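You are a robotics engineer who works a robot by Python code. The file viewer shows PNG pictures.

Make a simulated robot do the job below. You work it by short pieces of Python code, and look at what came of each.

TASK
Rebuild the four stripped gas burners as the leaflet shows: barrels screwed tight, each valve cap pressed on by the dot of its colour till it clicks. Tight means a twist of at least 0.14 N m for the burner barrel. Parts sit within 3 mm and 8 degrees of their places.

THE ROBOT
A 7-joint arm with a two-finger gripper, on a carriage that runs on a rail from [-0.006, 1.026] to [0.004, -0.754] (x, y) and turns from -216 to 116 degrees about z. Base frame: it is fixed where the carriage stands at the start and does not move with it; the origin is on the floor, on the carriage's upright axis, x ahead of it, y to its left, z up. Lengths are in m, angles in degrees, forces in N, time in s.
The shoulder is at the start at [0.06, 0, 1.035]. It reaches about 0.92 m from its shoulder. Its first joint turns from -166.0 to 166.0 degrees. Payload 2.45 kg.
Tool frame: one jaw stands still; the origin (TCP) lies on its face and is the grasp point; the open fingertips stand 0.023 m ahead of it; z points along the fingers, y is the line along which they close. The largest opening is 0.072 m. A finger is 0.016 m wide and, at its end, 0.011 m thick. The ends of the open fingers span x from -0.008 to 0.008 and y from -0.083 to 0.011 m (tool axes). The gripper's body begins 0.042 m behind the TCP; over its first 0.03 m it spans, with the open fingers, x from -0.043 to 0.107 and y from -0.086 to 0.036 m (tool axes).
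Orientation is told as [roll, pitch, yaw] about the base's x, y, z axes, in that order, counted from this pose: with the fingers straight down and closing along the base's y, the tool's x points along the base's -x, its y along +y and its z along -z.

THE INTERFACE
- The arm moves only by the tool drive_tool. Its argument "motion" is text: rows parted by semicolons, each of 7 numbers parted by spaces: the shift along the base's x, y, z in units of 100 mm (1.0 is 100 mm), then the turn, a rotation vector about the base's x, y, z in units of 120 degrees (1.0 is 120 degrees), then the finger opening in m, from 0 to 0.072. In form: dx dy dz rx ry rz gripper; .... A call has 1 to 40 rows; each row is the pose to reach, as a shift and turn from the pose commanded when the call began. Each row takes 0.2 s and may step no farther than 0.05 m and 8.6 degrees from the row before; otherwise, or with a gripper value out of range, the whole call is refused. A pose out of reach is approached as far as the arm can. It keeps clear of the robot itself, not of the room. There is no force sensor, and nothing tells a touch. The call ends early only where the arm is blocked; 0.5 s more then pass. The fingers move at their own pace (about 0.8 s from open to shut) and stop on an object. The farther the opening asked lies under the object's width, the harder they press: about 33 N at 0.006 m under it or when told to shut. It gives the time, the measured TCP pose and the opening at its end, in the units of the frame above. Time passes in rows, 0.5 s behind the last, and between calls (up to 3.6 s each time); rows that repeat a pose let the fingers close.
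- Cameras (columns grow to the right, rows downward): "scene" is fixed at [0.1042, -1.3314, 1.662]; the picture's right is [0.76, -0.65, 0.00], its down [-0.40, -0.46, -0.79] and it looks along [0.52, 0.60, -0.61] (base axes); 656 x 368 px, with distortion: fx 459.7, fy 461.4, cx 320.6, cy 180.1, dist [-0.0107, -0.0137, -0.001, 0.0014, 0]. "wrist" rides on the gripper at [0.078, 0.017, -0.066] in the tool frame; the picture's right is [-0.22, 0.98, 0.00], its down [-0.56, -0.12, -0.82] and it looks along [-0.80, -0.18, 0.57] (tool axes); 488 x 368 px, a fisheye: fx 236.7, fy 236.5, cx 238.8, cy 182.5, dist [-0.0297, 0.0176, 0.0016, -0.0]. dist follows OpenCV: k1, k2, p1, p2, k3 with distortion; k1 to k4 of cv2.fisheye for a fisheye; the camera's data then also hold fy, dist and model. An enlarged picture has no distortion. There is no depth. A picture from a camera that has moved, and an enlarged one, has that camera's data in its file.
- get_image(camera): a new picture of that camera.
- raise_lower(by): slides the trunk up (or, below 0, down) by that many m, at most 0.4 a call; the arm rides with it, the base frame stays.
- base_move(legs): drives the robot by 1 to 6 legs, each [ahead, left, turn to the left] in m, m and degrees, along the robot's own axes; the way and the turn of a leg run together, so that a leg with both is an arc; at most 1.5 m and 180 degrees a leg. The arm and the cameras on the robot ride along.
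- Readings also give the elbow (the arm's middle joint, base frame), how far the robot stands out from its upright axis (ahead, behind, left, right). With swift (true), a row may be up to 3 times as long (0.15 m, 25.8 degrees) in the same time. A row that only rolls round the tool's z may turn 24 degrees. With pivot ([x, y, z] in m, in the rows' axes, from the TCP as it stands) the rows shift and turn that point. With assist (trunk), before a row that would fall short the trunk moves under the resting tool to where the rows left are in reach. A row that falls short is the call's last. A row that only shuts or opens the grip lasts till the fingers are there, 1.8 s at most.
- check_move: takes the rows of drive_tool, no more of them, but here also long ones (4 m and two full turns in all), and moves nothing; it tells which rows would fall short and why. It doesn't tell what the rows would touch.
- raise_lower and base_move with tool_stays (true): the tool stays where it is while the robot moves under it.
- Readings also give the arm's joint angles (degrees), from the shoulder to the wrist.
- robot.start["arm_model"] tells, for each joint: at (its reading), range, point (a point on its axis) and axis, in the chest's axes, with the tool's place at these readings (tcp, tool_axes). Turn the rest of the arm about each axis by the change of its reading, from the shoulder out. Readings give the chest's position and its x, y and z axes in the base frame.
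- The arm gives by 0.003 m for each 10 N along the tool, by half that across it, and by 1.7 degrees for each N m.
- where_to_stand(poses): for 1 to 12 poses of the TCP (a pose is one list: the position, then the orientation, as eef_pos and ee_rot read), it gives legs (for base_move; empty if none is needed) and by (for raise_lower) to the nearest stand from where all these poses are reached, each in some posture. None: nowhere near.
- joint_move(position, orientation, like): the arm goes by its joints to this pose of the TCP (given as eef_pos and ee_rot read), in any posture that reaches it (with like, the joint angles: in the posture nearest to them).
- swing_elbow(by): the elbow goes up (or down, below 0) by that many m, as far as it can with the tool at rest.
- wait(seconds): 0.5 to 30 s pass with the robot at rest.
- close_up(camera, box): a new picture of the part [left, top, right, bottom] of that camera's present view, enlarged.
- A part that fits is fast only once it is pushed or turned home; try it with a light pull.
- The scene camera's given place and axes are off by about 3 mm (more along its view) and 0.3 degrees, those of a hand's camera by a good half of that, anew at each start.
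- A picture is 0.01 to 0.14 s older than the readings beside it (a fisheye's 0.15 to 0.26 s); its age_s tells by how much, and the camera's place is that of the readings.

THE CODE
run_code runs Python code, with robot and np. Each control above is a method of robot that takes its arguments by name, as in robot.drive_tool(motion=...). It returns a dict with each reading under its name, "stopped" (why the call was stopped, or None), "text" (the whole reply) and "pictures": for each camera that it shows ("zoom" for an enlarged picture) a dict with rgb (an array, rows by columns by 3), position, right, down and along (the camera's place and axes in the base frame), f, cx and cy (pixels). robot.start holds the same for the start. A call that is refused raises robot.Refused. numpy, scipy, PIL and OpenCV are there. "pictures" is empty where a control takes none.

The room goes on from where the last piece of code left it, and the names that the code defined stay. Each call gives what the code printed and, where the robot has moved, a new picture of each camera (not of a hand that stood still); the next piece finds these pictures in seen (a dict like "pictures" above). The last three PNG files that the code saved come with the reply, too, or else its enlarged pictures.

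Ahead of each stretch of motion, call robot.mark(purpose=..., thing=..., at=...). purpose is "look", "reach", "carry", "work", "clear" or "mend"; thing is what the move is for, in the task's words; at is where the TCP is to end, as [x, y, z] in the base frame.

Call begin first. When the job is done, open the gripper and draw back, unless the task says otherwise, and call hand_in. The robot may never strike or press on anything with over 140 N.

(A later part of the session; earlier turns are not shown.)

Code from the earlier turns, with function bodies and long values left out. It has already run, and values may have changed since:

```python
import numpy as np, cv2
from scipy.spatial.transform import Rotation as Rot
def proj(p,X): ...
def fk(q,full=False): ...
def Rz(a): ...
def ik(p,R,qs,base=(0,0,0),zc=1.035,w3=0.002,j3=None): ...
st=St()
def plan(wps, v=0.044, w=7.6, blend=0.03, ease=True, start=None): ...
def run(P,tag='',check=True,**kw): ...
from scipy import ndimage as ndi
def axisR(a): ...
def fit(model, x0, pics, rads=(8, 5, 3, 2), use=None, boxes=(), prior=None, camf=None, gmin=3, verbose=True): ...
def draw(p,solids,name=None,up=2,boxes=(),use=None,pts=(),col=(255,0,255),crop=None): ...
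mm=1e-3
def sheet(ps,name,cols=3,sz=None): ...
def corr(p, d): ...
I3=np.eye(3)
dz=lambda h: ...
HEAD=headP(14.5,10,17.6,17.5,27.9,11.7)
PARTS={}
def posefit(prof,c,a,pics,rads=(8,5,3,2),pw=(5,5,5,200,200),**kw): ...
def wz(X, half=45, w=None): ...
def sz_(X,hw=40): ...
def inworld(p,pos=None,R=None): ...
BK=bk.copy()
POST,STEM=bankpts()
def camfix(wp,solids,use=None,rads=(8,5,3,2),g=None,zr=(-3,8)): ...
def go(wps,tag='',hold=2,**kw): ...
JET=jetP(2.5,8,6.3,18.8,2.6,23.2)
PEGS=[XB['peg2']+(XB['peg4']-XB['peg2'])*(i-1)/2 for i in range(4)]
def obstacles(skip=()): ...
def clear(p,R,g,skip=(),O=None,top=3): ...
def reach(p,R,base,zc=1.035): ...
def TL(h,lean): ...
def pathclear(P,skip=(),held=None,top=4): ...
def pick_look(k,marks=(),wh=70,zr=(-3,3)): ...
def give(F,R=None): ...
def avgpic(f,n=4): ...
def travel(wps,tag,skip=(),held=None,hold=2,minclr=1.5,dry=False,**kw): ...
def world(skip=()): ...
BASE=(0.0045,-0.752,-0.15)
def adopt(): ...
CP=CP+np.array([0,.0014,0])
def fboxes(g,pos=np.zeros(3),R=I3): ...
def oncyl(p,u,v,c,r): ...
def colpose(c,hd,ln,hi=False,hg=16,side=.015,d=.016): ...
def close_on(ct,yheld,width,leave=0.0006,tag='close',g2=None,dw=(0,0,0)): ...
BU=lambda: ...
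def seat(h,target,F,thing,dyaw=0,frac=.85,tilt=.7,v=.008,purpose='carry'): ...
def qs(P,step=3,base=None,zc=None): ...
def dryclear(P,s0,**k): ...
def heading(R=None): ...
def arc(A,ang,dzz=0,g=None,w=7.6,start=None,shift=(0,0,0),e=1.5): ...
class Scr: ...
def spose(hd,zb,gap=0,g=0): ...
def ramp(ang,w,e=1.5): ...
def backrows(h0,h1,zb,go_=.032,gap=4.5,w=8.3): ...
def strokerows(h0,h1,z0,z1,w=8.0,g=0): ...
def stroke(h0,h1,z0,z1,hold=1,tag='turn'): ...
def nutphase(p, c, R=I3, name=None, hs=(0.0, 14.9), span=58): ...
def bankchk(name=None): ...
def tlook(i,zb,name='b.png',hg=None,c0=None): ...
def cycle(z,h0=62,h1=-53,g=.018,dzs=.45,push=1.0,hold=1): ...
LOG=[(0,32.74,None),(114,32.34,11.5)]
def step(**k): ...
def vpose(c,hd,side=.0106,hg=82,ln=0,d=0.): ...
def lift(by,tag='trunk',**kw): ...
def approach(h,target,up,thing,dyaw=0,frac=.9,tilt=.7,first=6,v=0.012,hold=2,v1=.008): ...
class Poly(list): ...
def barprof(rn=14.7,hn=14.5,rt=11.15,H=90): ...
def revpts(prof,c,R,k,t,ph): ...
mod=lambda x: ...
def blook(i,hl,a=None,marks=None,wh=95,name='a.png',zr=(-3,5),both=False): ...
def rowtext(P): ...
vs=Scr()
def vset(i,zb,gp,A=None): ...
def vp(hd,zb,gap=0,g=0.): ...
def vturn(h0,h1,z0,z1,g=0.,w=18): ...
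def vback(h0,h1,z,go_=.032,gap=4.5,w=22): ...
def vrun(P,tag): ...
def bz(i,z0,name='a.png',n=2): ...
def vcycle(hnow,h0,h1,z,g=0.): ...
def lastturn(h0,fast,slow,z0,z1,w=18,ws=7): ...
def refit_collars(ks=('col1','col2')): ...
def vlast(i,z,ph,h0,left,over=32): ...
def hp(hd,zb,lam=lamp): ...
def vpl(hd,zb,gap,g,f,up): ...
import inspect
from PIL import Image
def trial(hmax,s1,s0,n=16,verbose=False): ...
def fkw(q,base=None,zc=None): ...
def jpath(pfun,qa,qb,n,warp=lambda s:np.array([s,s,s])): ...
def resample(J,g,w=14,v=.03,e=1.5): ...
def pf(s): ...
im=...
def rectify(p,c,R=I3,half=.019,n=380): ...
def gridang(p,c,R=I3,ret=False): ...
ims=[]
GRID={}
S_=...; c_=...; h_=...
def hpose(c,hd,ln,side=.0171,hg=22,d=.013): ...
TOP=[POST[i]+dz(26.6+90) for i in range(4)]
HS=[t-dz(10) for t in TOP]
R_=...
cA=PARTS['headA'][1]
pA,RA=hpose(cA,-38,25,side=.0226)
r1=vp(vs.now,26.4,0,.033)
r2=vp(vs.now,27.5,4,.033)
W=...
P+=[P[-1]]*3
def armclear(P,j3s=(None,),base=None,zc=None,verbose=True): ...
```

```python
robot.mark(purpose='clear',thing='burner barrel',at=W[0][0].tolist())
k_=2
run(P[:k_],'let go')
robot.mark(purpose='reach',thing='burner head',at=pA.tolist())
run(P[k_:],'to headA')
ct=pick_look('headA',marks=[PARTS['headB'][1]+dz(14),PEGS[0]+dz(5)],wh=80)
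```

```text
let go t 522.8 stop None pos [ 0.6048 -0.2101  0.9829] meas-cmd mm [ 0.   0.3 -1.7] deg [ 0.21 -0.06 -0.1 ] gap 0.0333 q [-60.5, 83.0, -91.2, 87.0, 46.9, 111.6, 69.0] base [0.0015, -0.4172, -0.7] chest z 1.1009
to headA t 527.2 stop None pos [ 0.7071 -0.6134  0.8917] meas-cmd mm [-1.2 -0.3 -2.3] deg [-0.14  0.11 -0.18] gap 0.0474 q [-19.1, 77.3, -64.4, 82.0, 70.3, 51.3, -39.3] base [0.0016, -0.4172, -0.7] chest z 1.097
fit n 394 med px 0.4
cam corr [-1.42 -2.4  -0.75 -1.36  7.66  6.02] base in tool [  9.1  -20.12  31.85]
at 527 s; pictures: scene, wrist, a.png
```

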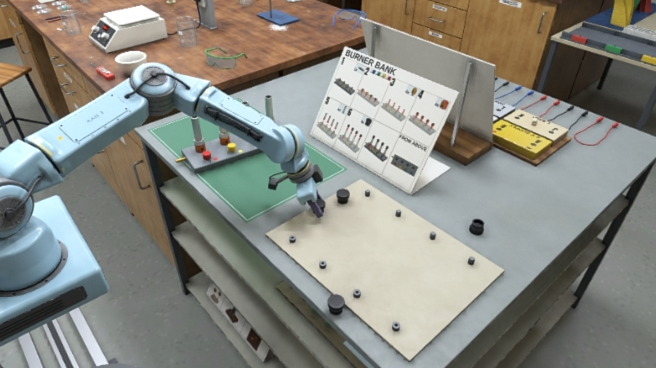

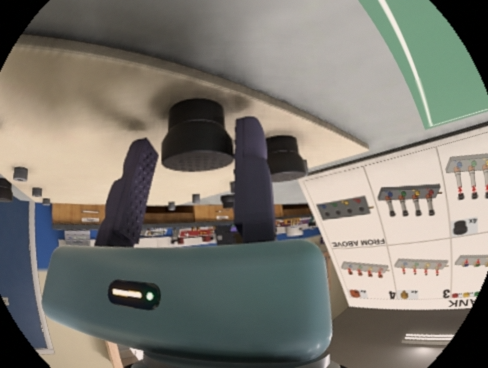

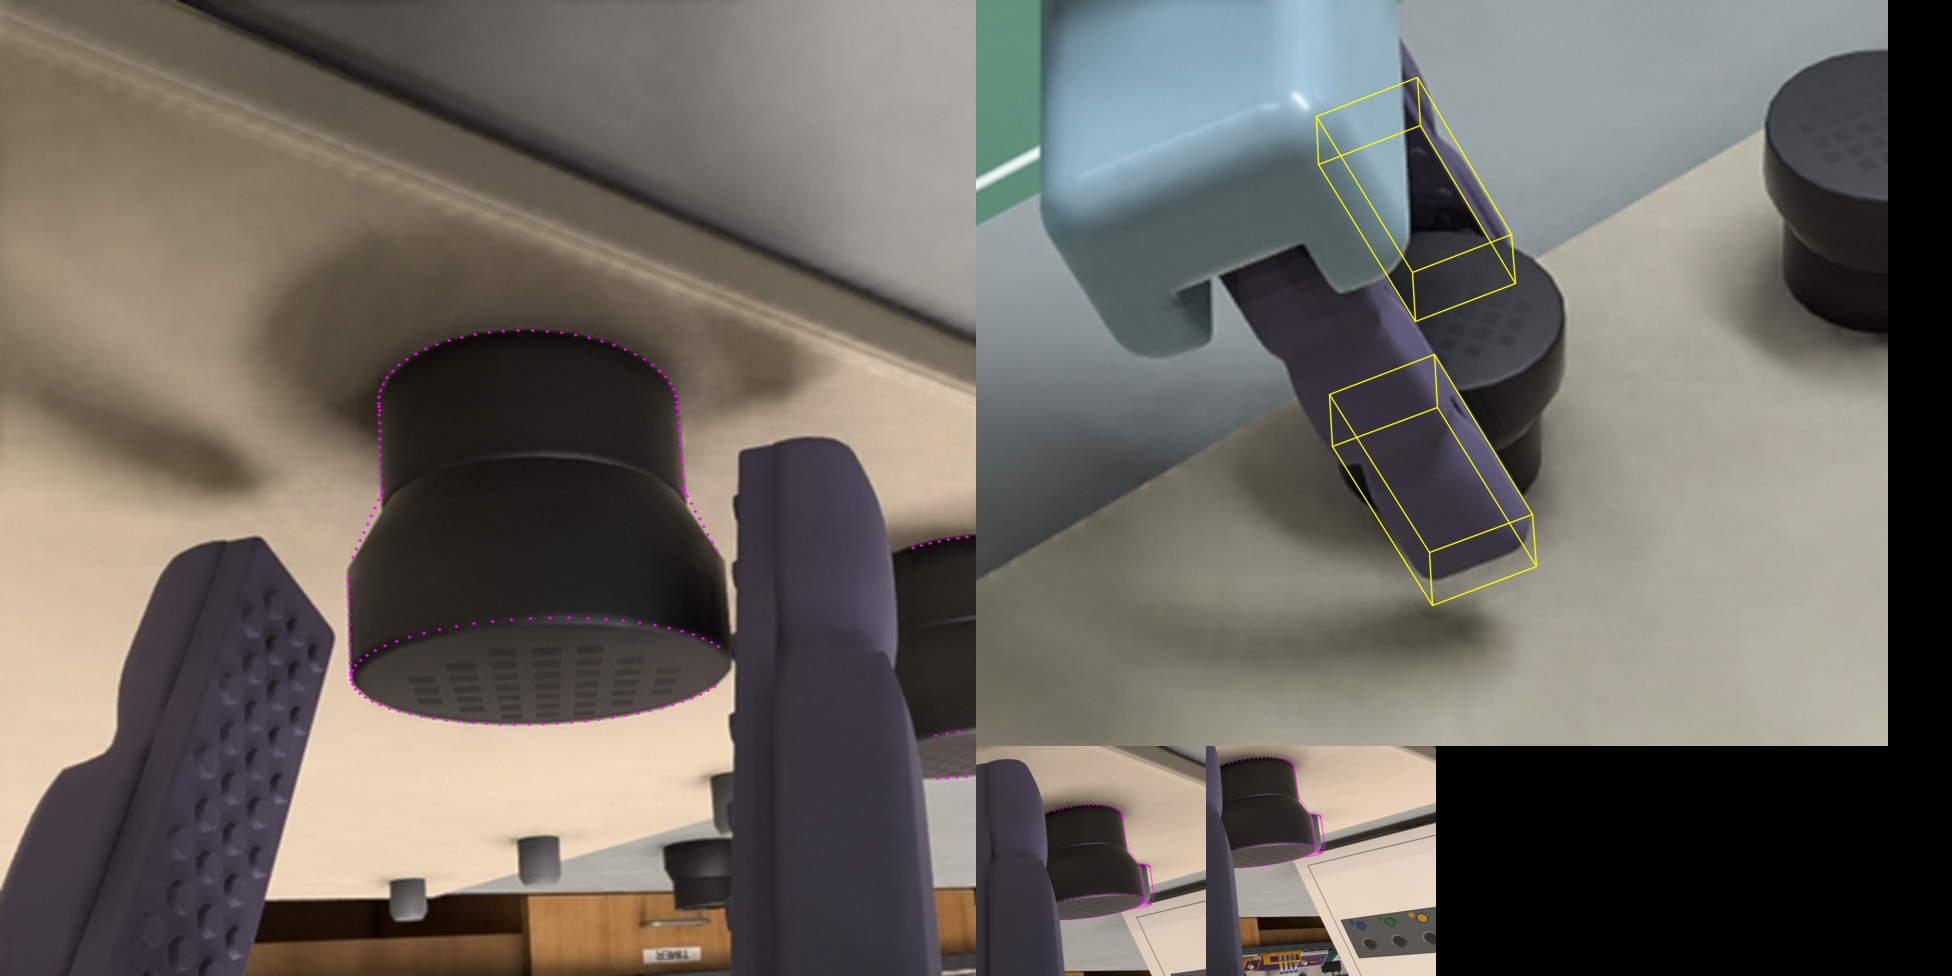

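```python
def headcarry(k,i,ct,turn,mid,up=9,dry=False):
    RG=st.R.copy();robot.mark(purpose='reach',thing='burner head',at=st.p.tolist())
    hc_=close_on(ct,-.0171,.0352,g2=0);assert .032<st.last['finger_gap']<.036
    PARTS.pop('head'+k);hR_=RG.T@I3;R1=Rz(turn)@RG;p1=TOP[i]+dz(up)-R1@hc_
    W=[(st.p+dz(10),None,0,.007)]+[(np.array(m[0]),Rz(turn*m[1])@RG,0) for m in mid]+[(p1+dz(12),R1,0),(p1,R1,0,.012)]
    robot.mark(purpose='carry',thing='burner head',at=p1.tolist())
    travel(W,'carry',held=(HEAD,hc_,hR_,.034),hold=3,blend=.04,minclr=-1);assert .032<st.last['finger_gap']<.036
    return hc_
def hlook(i,hl,a=(0,0,1.),wh=70,name='a.png',zr=(-3,4),both=True,marks=None,up_=None):
    a=np.array(a,float);c=st.p+st.R@hl;w=robot.get_image(camera='wrist')['pictures']['wrist']
    marks=marks if marks is not None else [TOP[i]-dz(25),POST[i]+dz(35),STEM[i]+dz(10)]
    W=[wz(c+a*.005,wh,w)]+[wz(t,50,w) for t in marks];S=avgpic(lambda:sz_(c+a*.002,30),2);WS=world()
    use=[j for j,s in enumerate(WS) if s[0] is not JET and np.linalg.norm(s[1][:2]-POST[i][:2])<.13]
    d=camfix(W,WS+[(HEAD,c,axisR(a))],use=use,zr=zr);wp=[corr(inworld(p),d) for p in W]
    Rc=Rot.from_rotvec(d[3:]*mm).as_matrix()@st.R;pc=wp[0]['position']-Rc@CP;B=fboxes(st.last['finger_gap'],pc,Rc)
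    c=pc+Rc@hl;a=Rc@st.R.T@a;R0_=axisR(a)
    mod=lambda x:[(HEAD,c+x[:3]*mm,Rot.from_rotvec([x[3]*mm,x[4]*mm,0]).as_matrix()@R0_)]+WS
    pr=lambda x:x/np.array([1,1,1,12,12])
    if both:
        for nm,ps in(('wrist',wp[:1]),('scene',[S])):
            x=fit(mod,np.zeros(5),ps,(8,5,3,2),use=[0],boxes=B,prior=pr,verbose=False);print(nm,((mod(x)[0][1]-HS[i])*1000).round(2),np.degrees(mod(x)[0][2][:2,2]).round(2))
    x=fit(mod,np.zeros(5),wp[:1]+[S],(8,5,3,2),use=[0],boxes=B,prior=pr);h=mod(x)[0]
    sm=np.concatenate([cv2.resize(draw(p,[h]+WS,boxes=B,up=1),(230,230),interpolation=cv2.INTER_AREA) for p in wp[1:]]+[np.zeros((230,912,3),'uint8')],1)[:,:912]
    sheet([draw(wp[0],[h]+WS,boxes=B,up=2),np.concatenate([draw(S,[h]+WS,boxes=B,up=2)[:746,200:1112],sm],0)],name,2)
    st.W,st.S,st.d=wp,S,d;st.hc=Rc.T@(h[1]-pc);st.ha=Rc.T@h[2][:,2]
    print('cam corr',d.round(2),'in tool',(st.hc*1000).round(2),st.ha.round(3),'| off seat',((h[1]-HS[i])*1000).round(2),'tilt',np.degrees(h[2][:2,2]).round(2));return h
hcA=headcarry('A',3,ct,50.9,[((.715,-.59,.97),.1),((.80,-.33,1.06),.85)])
h=hlook(3,hcA)
```

```text
close t 527.9 stop None pos [ 0.7056 -0.6141  0.8899] meas-cmd mm [-1.2  0.9 -4.1] deg [-0.14  0.11 -0.18] gap 0.0337 q [-19.0, 77.1, -64.3, 82.2, 70.4, 51.2, -39.6] base [0.0015, -0.4172, -0.7] chest z 1.097
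18 rows; clear [(2.8, 'H:board', 0), (9.2, 'H:bar4', 14), (10.8, 'H:table', 0), (11.3, 'F:board', 0), (18.2, 'F:bar4', 14), (19.3, 'F:table', 0)]
carry t 531.6 stop None pos [ 0.8194 -0.2216  1.0347] meas-cmd mm [-2.  -0.3  0.3] deg [-0.13  0.17  0.06] gap 0.0337 q [-31.3, 73.5, -62.7, 38.6, 45.2, 74.5, -39.0] base [0.0015, -0.4172, -0.7] chest z 1.0971
fit n 804 med px 0.32
wrist [-1.47 -1.09 19.63] [ 0.45 -0.23]
scene [-1.11 -1.6  19.57] [0.21 0.22]
fit n 236 med px 0.32
cam corr [-1.08 -1.3   0.91 -1.66  3.45  0.57] in tool [  8.88 -17.07  32.07] [-0.424 -0.004 -0.906] | off seat [-1.   -1.24 19.45] tilt [ 0.36 -0.11]
at 532 s; pictures: scene, wrist, a.png
```

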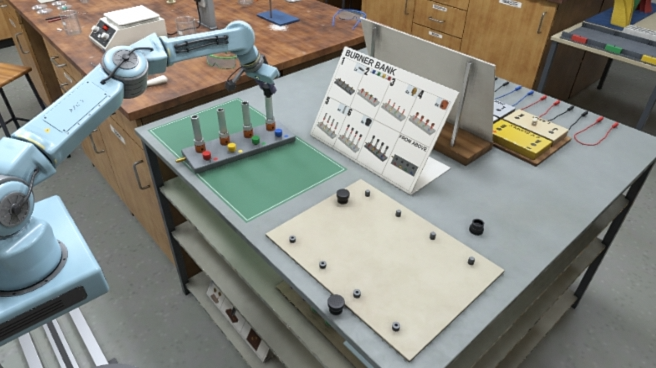

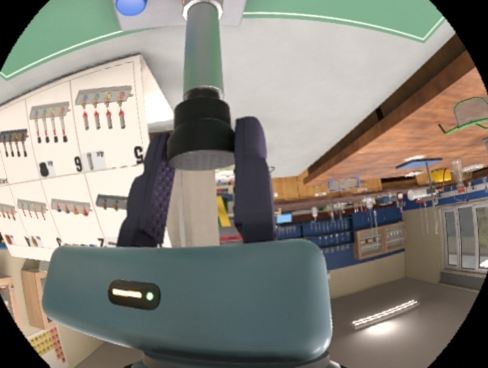

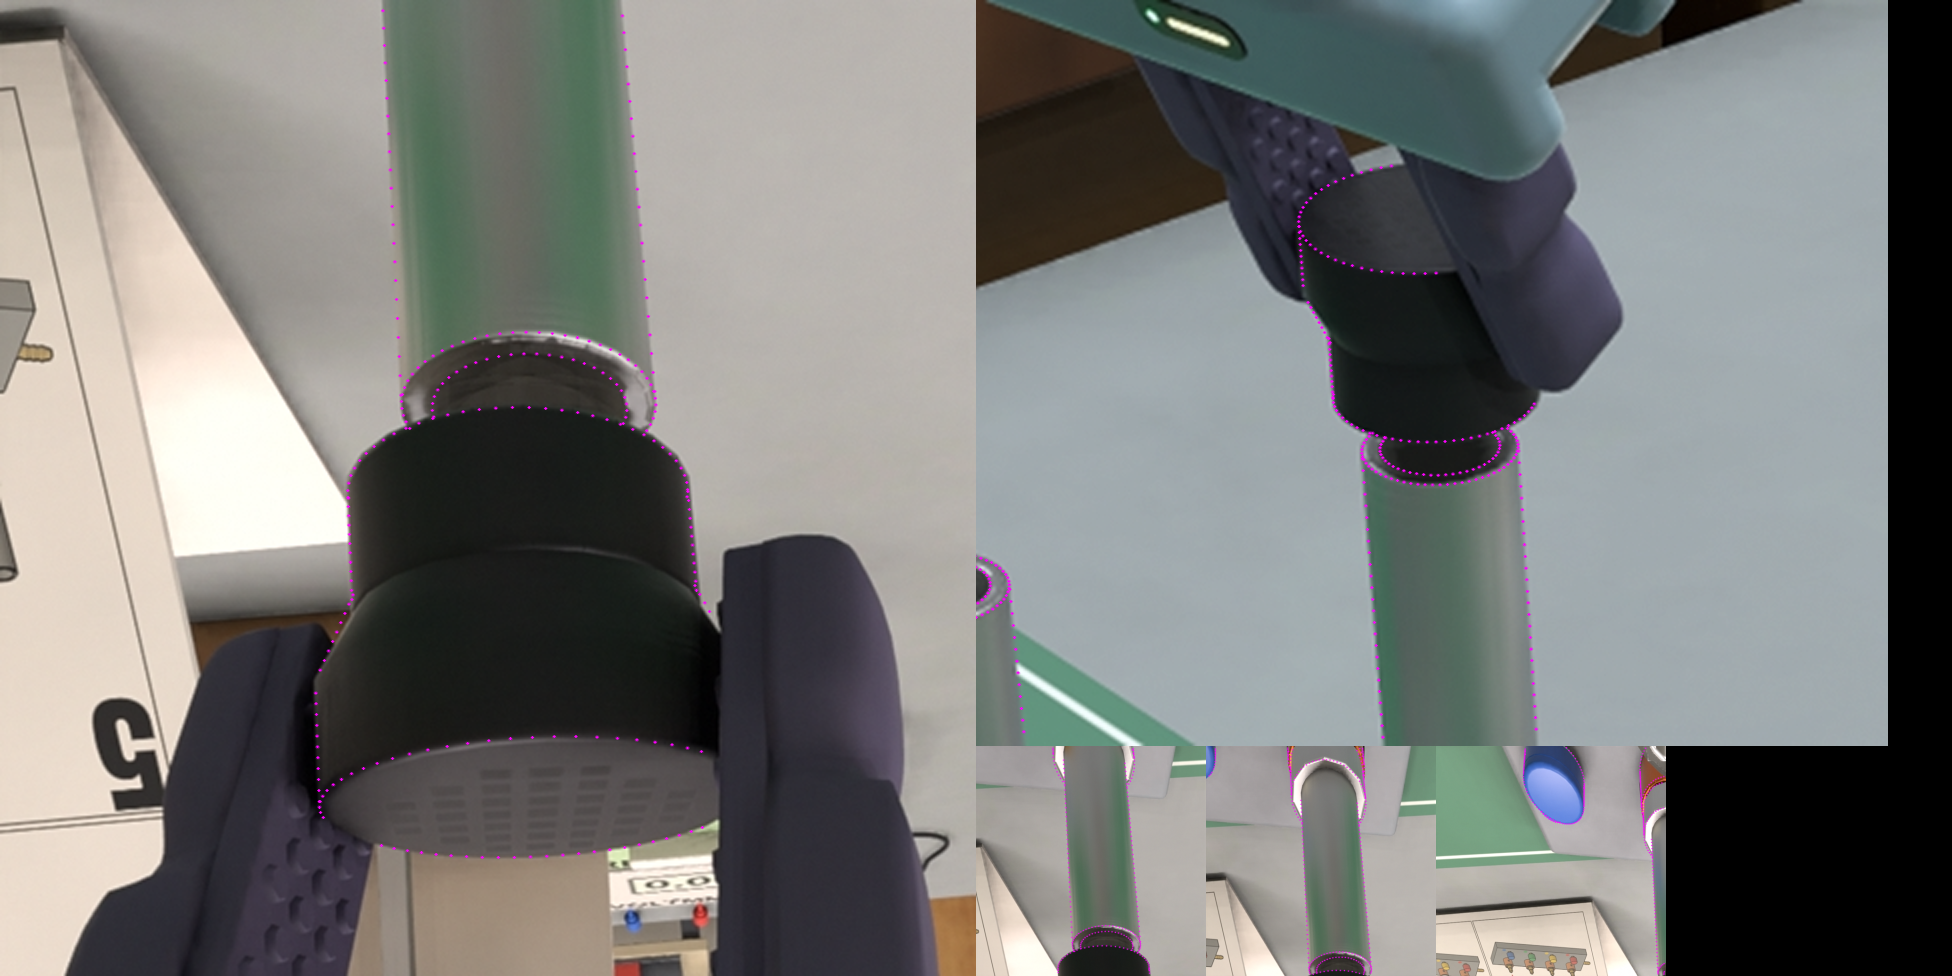

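```python
hl=approach(h,HS[3],12,'burner head',frac=.95,tilt=.5,first=4,v=.006,hold=3,v1=.006)
h=hlook(3,hl,a=st.R@st.ha)
```

```text
approach t 532.9 stop None pos [ 0.8217 -0.2188  1.0252] meas-cmd mm [ 0.5  2.6 -2.6] deg [-0.08  0.35  0.06] gap 0.0337 q [-31.0, 74.3, -62.4, 37.8, 45.4, 73.9, -38.4] base [0.0016, -0.4172, -0.7] chest z 1.0971
fit n 571 med px 0.18
wrist [ 0.39  0.03 11.3 ] [ 0.14 -0.07]
scene [ 0.9  -0.03 11.55] [0.24 0.32]
fit n 229 med px 0.37
cam corr [ 0.88 -0.01 -1.17 -3.    0.96  0.81] in tool [  9.19 -16.85  31.76] [-0.427  0.    -0.904] | off seat [ 0.52 -0.01 11.26] tilt [0.13 0.29]
at 533 s; pictures: scene, wrist, a.png
```

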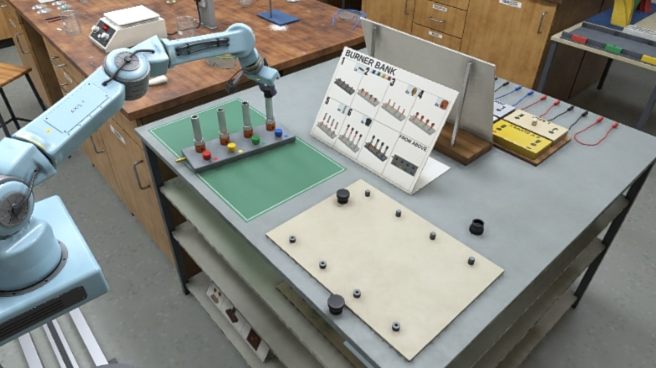

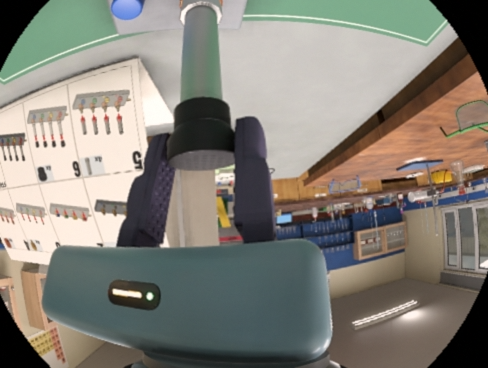

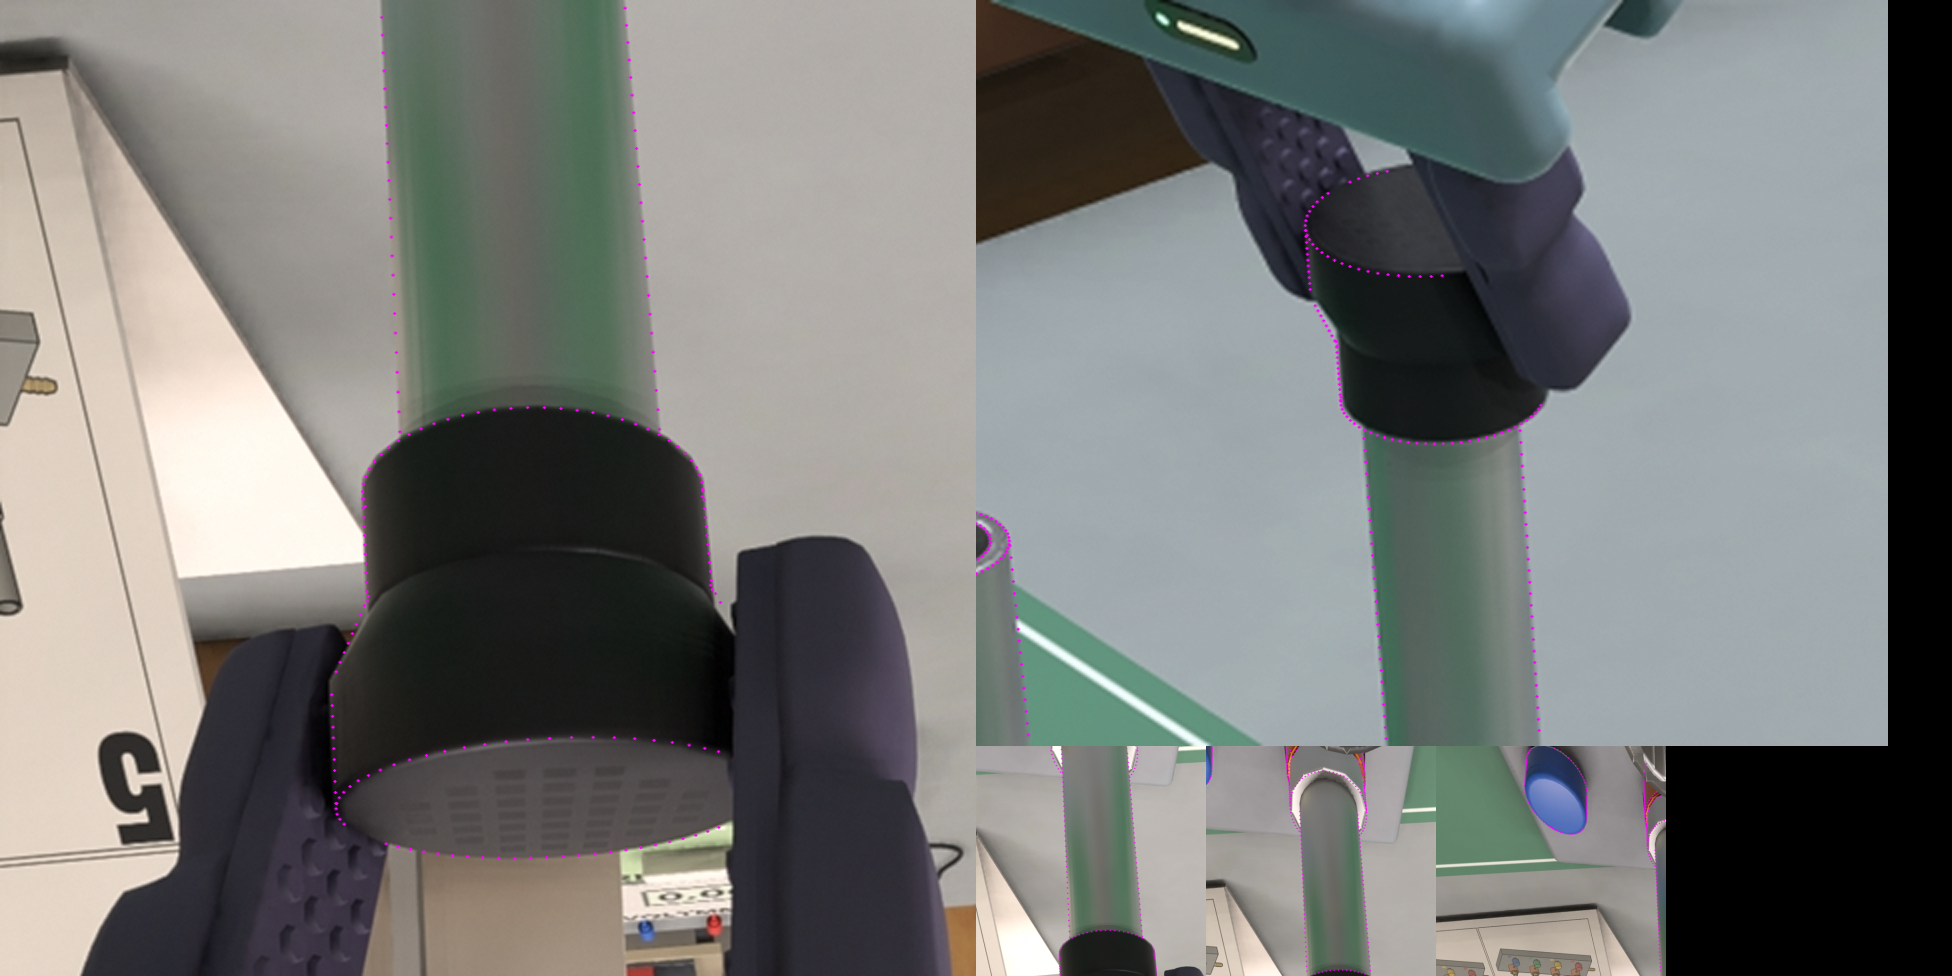

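```python
def henter(i,h,xy=None,to=4.5):
    adopt();off=h[1]-HS[i];o_=off.copy()
    if xy is not None: o_[:2]=np.array(xy)*mm
    hl=st.R.T@(h[1]-st.p);ps=st.p-o_;st.seat=ps;zz=off[2]*1000
    P=[(ps+dz(zz),st.R,0)] if np.linalg.norm(o_[:2])>.00025 else []
    P+=[(ps+dz(x),st.R,0) for x in np.linspace(zz,to,4)[1:]];P+=[P[-1]]*2
    robot.mark(purpose='carry',thing='burner head',at=ps.tolist());run(P,'enter');return hl
hl=henter(3,h,xy=(.7,0))
h=hlook(3,hl,a=st.R@st.ha)
```

```text
enter t 534.2 stop None pos [ 0.8223 -0.2194  1.0186] meas-cmd mm [ 0.9  2.  -1.3] deg [ 0.01  0.37 -0.  ] gap 0.0337 q [-31.3, 74.6, -61.9, 39.0, 46.0, 72.7, -38.7] base [0.0015, -0.4172, -0.7] chest z 1.0971
fit n 484 med px 0.17
wrist [-0.64  0.19  3.32] [ 0.11 -0.24]
scene [ 0.24 -0.47  3.51] [0.23 0.36]
fit n 225 med px 0.53
cam corr [-0.27  0.21 -1.27 -2.06  0.99 -0.34] in tool [  8.88 -17.04  32.04] [-0.424 -0.008 -0.905] | off seat [-0.03  0.04  3.1 ] tilt [ 0.08 -0.23]
at 534 s; pictures: scene, wrist, a.png
```

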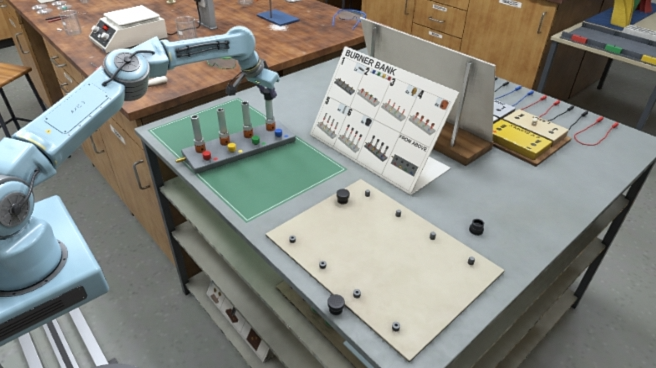

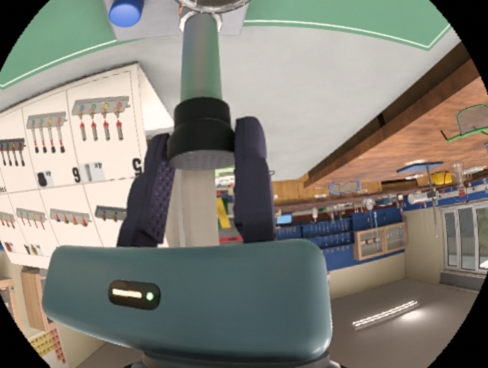

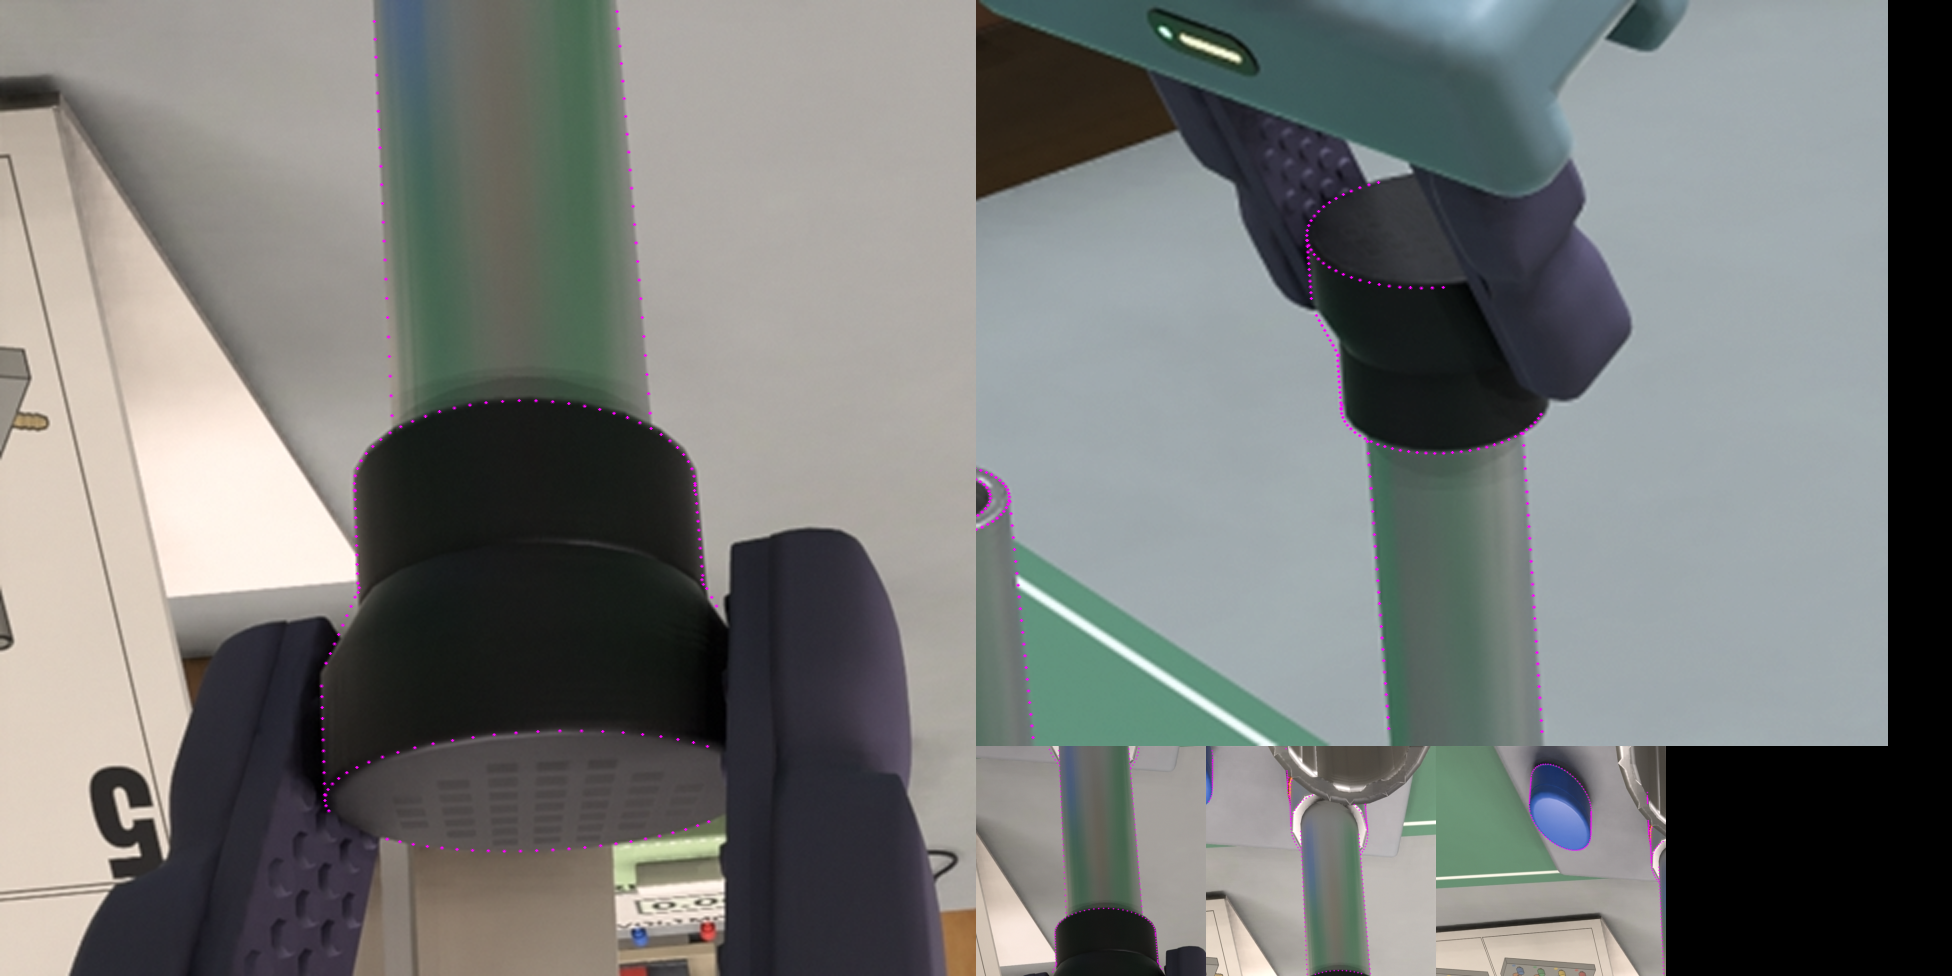

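```python
def hpress(i,h,F=15,zs=0):
    adopt();off=h[1]-HS[i];hl=st.R.T@(h[1]-st.p);ps=st.p-np.r_[off[:2]*.5,off[2]-zs*mm];st.seat=ps
    robot.mark(purpose='work',thing='burner head',at=ps.tolist());go([(ps+give([0,0,-F],st.R),None,0,.004)],'press',hold=2);return hl
def hz(i,z0=0,n=3,name=None):
    S=avgpic(lambda:sz_(HS[i]+dz(z0+8),26),n);B=fboxes(st.last['finger_gap'],st.p+st.d[:3]*mm,st.R);WS=world(skip=('head%d'%(i+1),))
    mod=lambda x:[(HEAD,HS[i]+x[:3]*mm+dz(z0),Rot.from_rotvec([x[3]*mm,x[4]*mm,0]).as_matrix())]+WS
    x=fit(mod,np.zeros(5),[S],(8,5,3,2),use=[0],boxes=B,prior=lambda x:x/np.array([.2,.2,5,10,10]),verbose=False)
    print('head',i+1,'xy',x[:2].round(2),'z',round(z0+x[2],2),'tilt',np.degrees(x[3:]*mm).round(1))
    if name: draw(S,mod(x),name,boxes=B,up=2)
    return z0+x[2]
hl=hpress(3,h,15)
h=hlook(3,hl,a=st.R@st.ha);zA=hz(3)
```

```text
press t 535.5 stop None pos [ 0.8214 -0.219   1.0122] meas-cmd mm [-0.6  2.   0.7] deg [-0.12  0.14  0.02] gap 0.0337 q [-31.6, 74.8, -61.6, 39.6, 46.4, 71.5, -38.7] base [0.0016, -0.4172, -0.7] chest z 1.0971
fit n 392 med px 0.16
wrist [ 0.04  0.41 -1.35] [ 0.04 -0.12]
scene [ 0.91 -0.03 -1.19] [-0.01  0.21]
fit n 222 med px 0.45
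cam corr [-0.34 -0.1   2.37 -3.13 -0.68  1.87] in tool [  9.04 -16.94  31.93] [-0.426 -0.006 -0.905] | off seat [ 0.4   0.34 -1.49] tilt [ 0.06 -0.07]
head 4 xy [ 0.52 -0.35] z -1.13 tilt [0.  0.3]
at 536 s; pictures: scene, wrist, a.png
```

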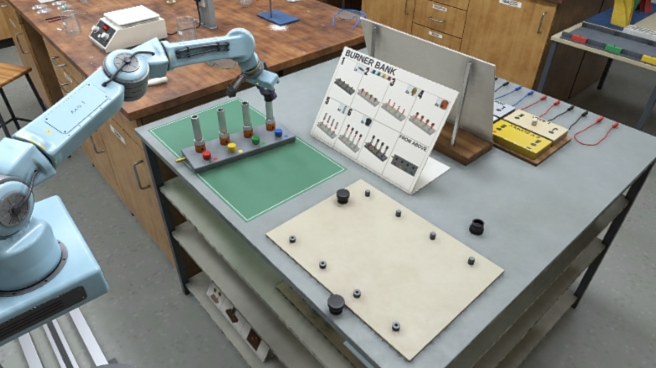

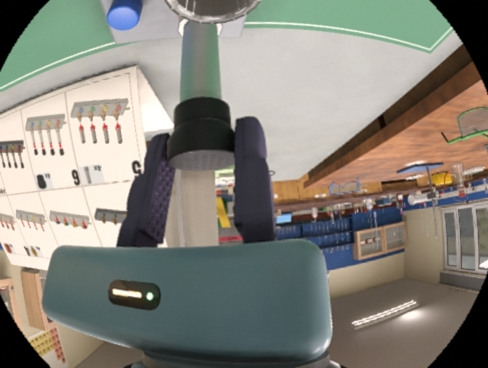

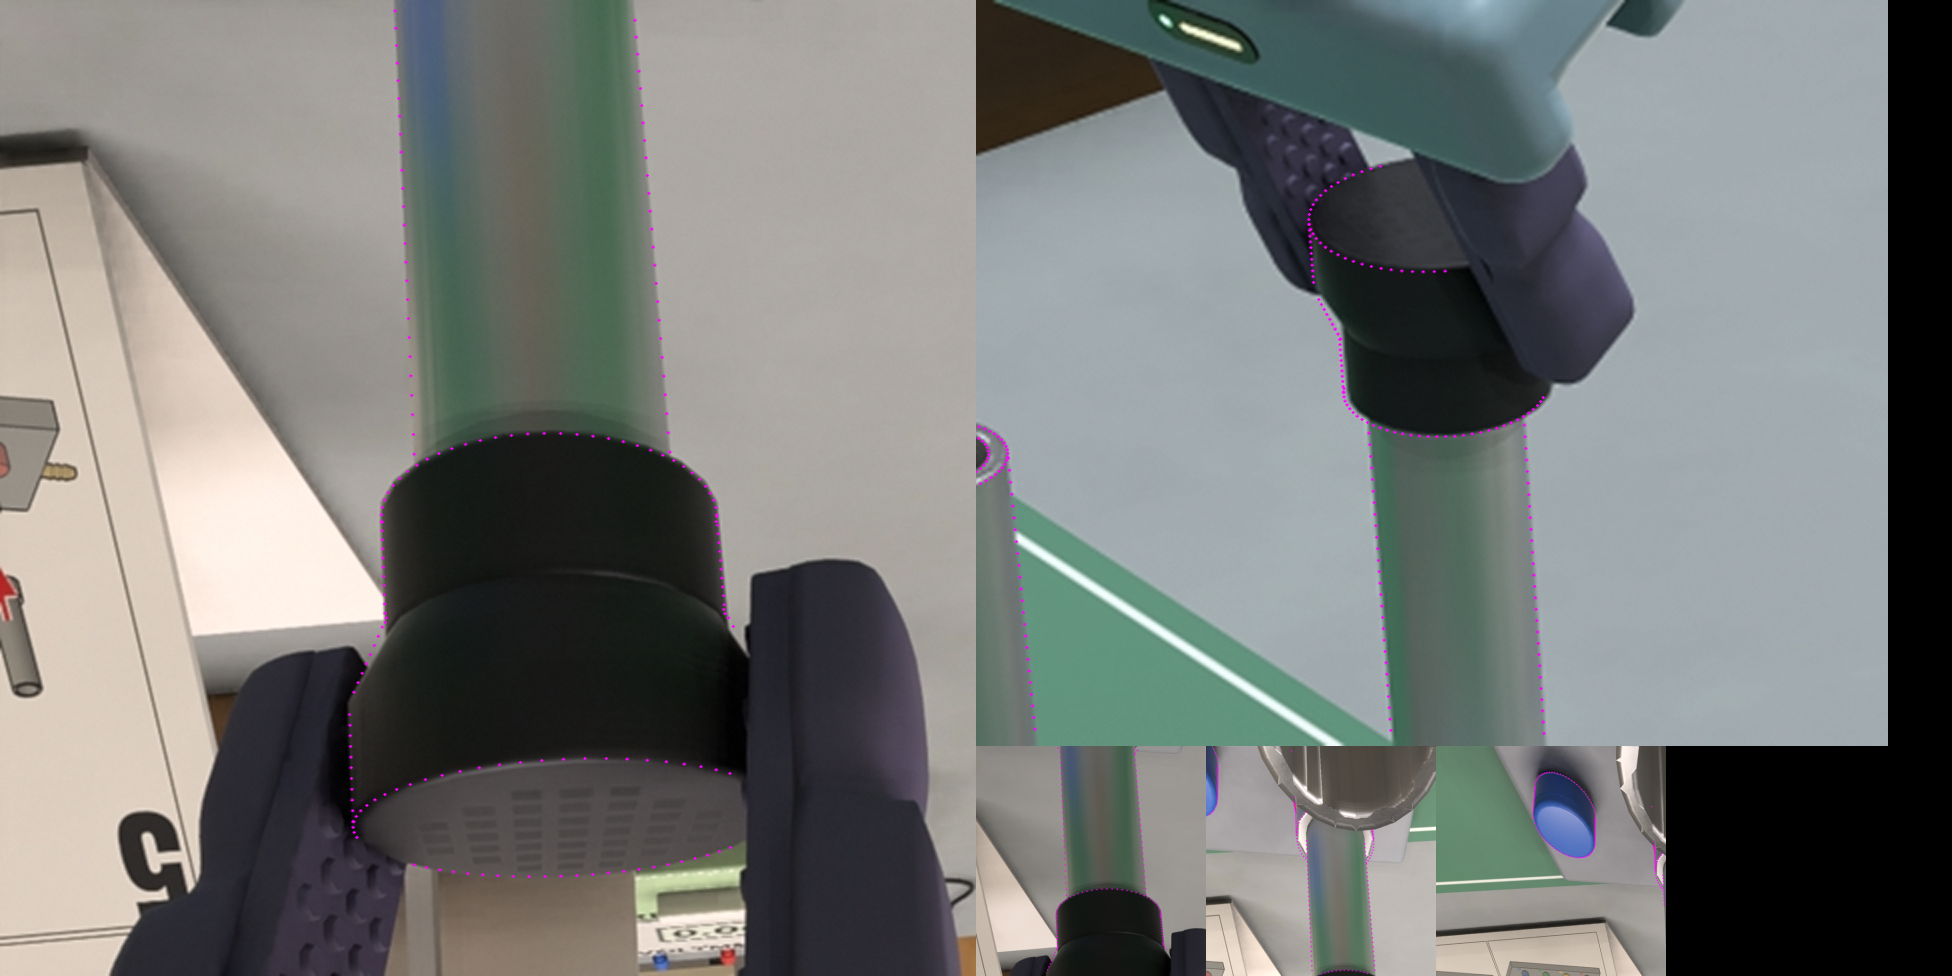

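```python
print(' '.join('%s@%.0f'%(L[0],L[4]['t']) for L in LOG))
pr_,c_,R_=PARTS['headD'];S_=avgpic(lambda:sz_(c_+R_[:,2]*.008,18),8)
h_=posefit(HEAD,c_,[0,0,-1.],[S_],rads=(6,4,3,2),pw=(3,3,.05,1,1));print((h_[1]-c_)*1000)
im=np.clip((S_['rgb']/110.)**.8*255,0,255).astype('uint8');im=cv2.resize(im,None,fx=2,fy=2,interpolation=cv2.INTER_CUBIC);th=np.linspace(0,2*np.pi,90)
for D_,col in((0,(0,255,0)),(10,(255,0,0)),(12,(0,160,255))):
    for u_,v_ in proj(S_,h_[1]+np.stack([.0117*np.cos(th),.0117*np.sin(th),-D_*mm+0*th],1)): cv2.circle(im,(int(u_*2+1),int(v_*2+1)),1,col,-1)
Image.fromarray(im).save('a.png')
```

```text
Traceback (most recent call last):
  File "code196", line 1, in <module>
    print(' '.join('%s@%.0f'%(L[0],L[4]['t']) for L in LOG))
          ~~~~~~~~^^^^^^^^^^^^^^^^^^^^^^^^^^^^^^^^^^^^^^^^^
  File "code196", line 1, in <genexpr>
    print(' '.join('%s@%.0f'%(L[0],L[4]['t']) for L in LOG))
                                   ~^^^
IndexError: tuple index out of range
at 536 s; pictures: none, as the robot has not moved
```

```python
print(' '.join('%s@%.0f'%(L[0],L[4]['t']) for L in LOG if len(L)>4))
pr_,c_,R_=PARTS['headD'];S_=avgpic(lambda:sz_(c_+R_[:,2]*.008,18),8)
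h_=posefit(HEAD,c_,[0,0,-1.],[S_],rads=(6,4,3,2),pw=(3,3,.05,1,1));print((h_[1]-c_)*1000)
im=np.clip((S_['rgb']/110.)**.8*255,0,255).astype('uint8');im=cv2.resize(im,None,fx=2,fy=2,interpolation=cv2.INTER_CUBIC);th=np.linspace(0,2*np.pi,90)
for D_,col in((0,(0,255,0)),(10,(255,0,0)),(12,(0,160,255))):
    for u_,v_ in proj(S_,h_[1]+np.stack([.0117*np.cos(th),.0117*np.sin(th),-D_*mm+0*th],1)): cv2.circle(im,(int(u_*2+1),int(v_*2+1)),1,col,-1)
Image.fromarray(im).save('a.png')
```

```text
turn@233 turn@241 turn@250 turn@258 turn@266 turn@274 turn@283 turn@291 turn@299 turn@307 turn@316 turn@322 tighten@324 tighten@325 let go@327 trunk@328 to barB@332 ride@335 down@337 close@338 carry@341 ride@344 approach@346 lower@348 turn@352 turn@360 turn@369 turn@377 tighten@386 tighten@388 let go@389 to barC@392 ride@395 down@398 close@399 carry@403 ride@405 approach@408 lower@409 turn@414 turn@423 turn@431 turn@440 regrip@445 tighten@450 let go@451 to barD@453 ride@455 in@458 close@459 carry@464 ride@465 approach@468 lower@469 lift@471 shift@471 wait@472 lower@473 turn@475 to top grip@483 turn@488 turn@496 turn@504 turn@513 tighten@522 let go@523 to headA@527 close@528 carry@532 approach@533 enter@534 press@536
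fit n 223 med px 0.5
[0.01325979 0.11697091 0.00777681]
at 536 s; pictures: a.png
```

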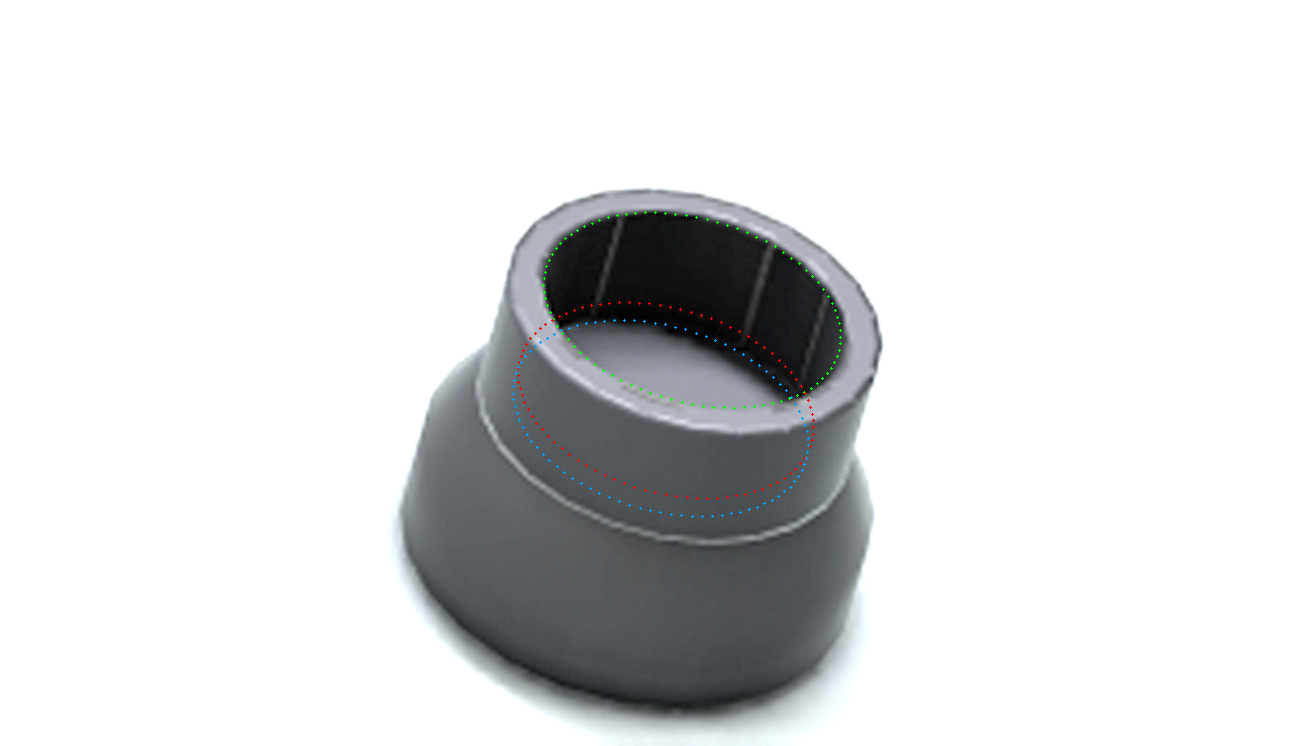

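```python
robot.mark(purpose='work',thing='burner head',at=(st.seat-dz(2)).tolist())
go([(st.seat-dz(1.8)+give([0,0,-22],st.R),None,0,.004)],'press',hold=2)
h=hlook(3,hl,a=st.R@st.ha,zr=(-2,8));zA=hz(3,-1.5)
```

```text
press t 536.4 stop None pos [ 0.8213 -0.219   1.0121] meas-cmd mm [-1.1  2.   4.4] deg [-0.12 -0.27  0.07] gap 0.0337 q [-31.6, 74.8, -61.5, 39.7, 46.4, 71.2, -38.7] base [0.0016, -0.4172, -0.7] chest z 1.0972
fit n 404 med px 0.19
wrist [ 0.28  0.36 -1.2 ] [-0.06 -0.12]
scene [ 0.9  -0.02 -1.24] [-0.13  0.26]
fit n 227 med px 0.39
cam corr [-0.6  -0.33  6.07 -3.9  -2.11  2.97] in tool [  9.05 -16.95  31.93] [-0.426 -0.002 -0.905] | off seat [ 0.62  0.26 -1.34] tilt [-0.08  0.24]
head 4 xy [ 0.45 -0.3 ] z -1.14 tilt [-0.1  0.2]
at 536 s; pictures: scene, wrist, a.png
```

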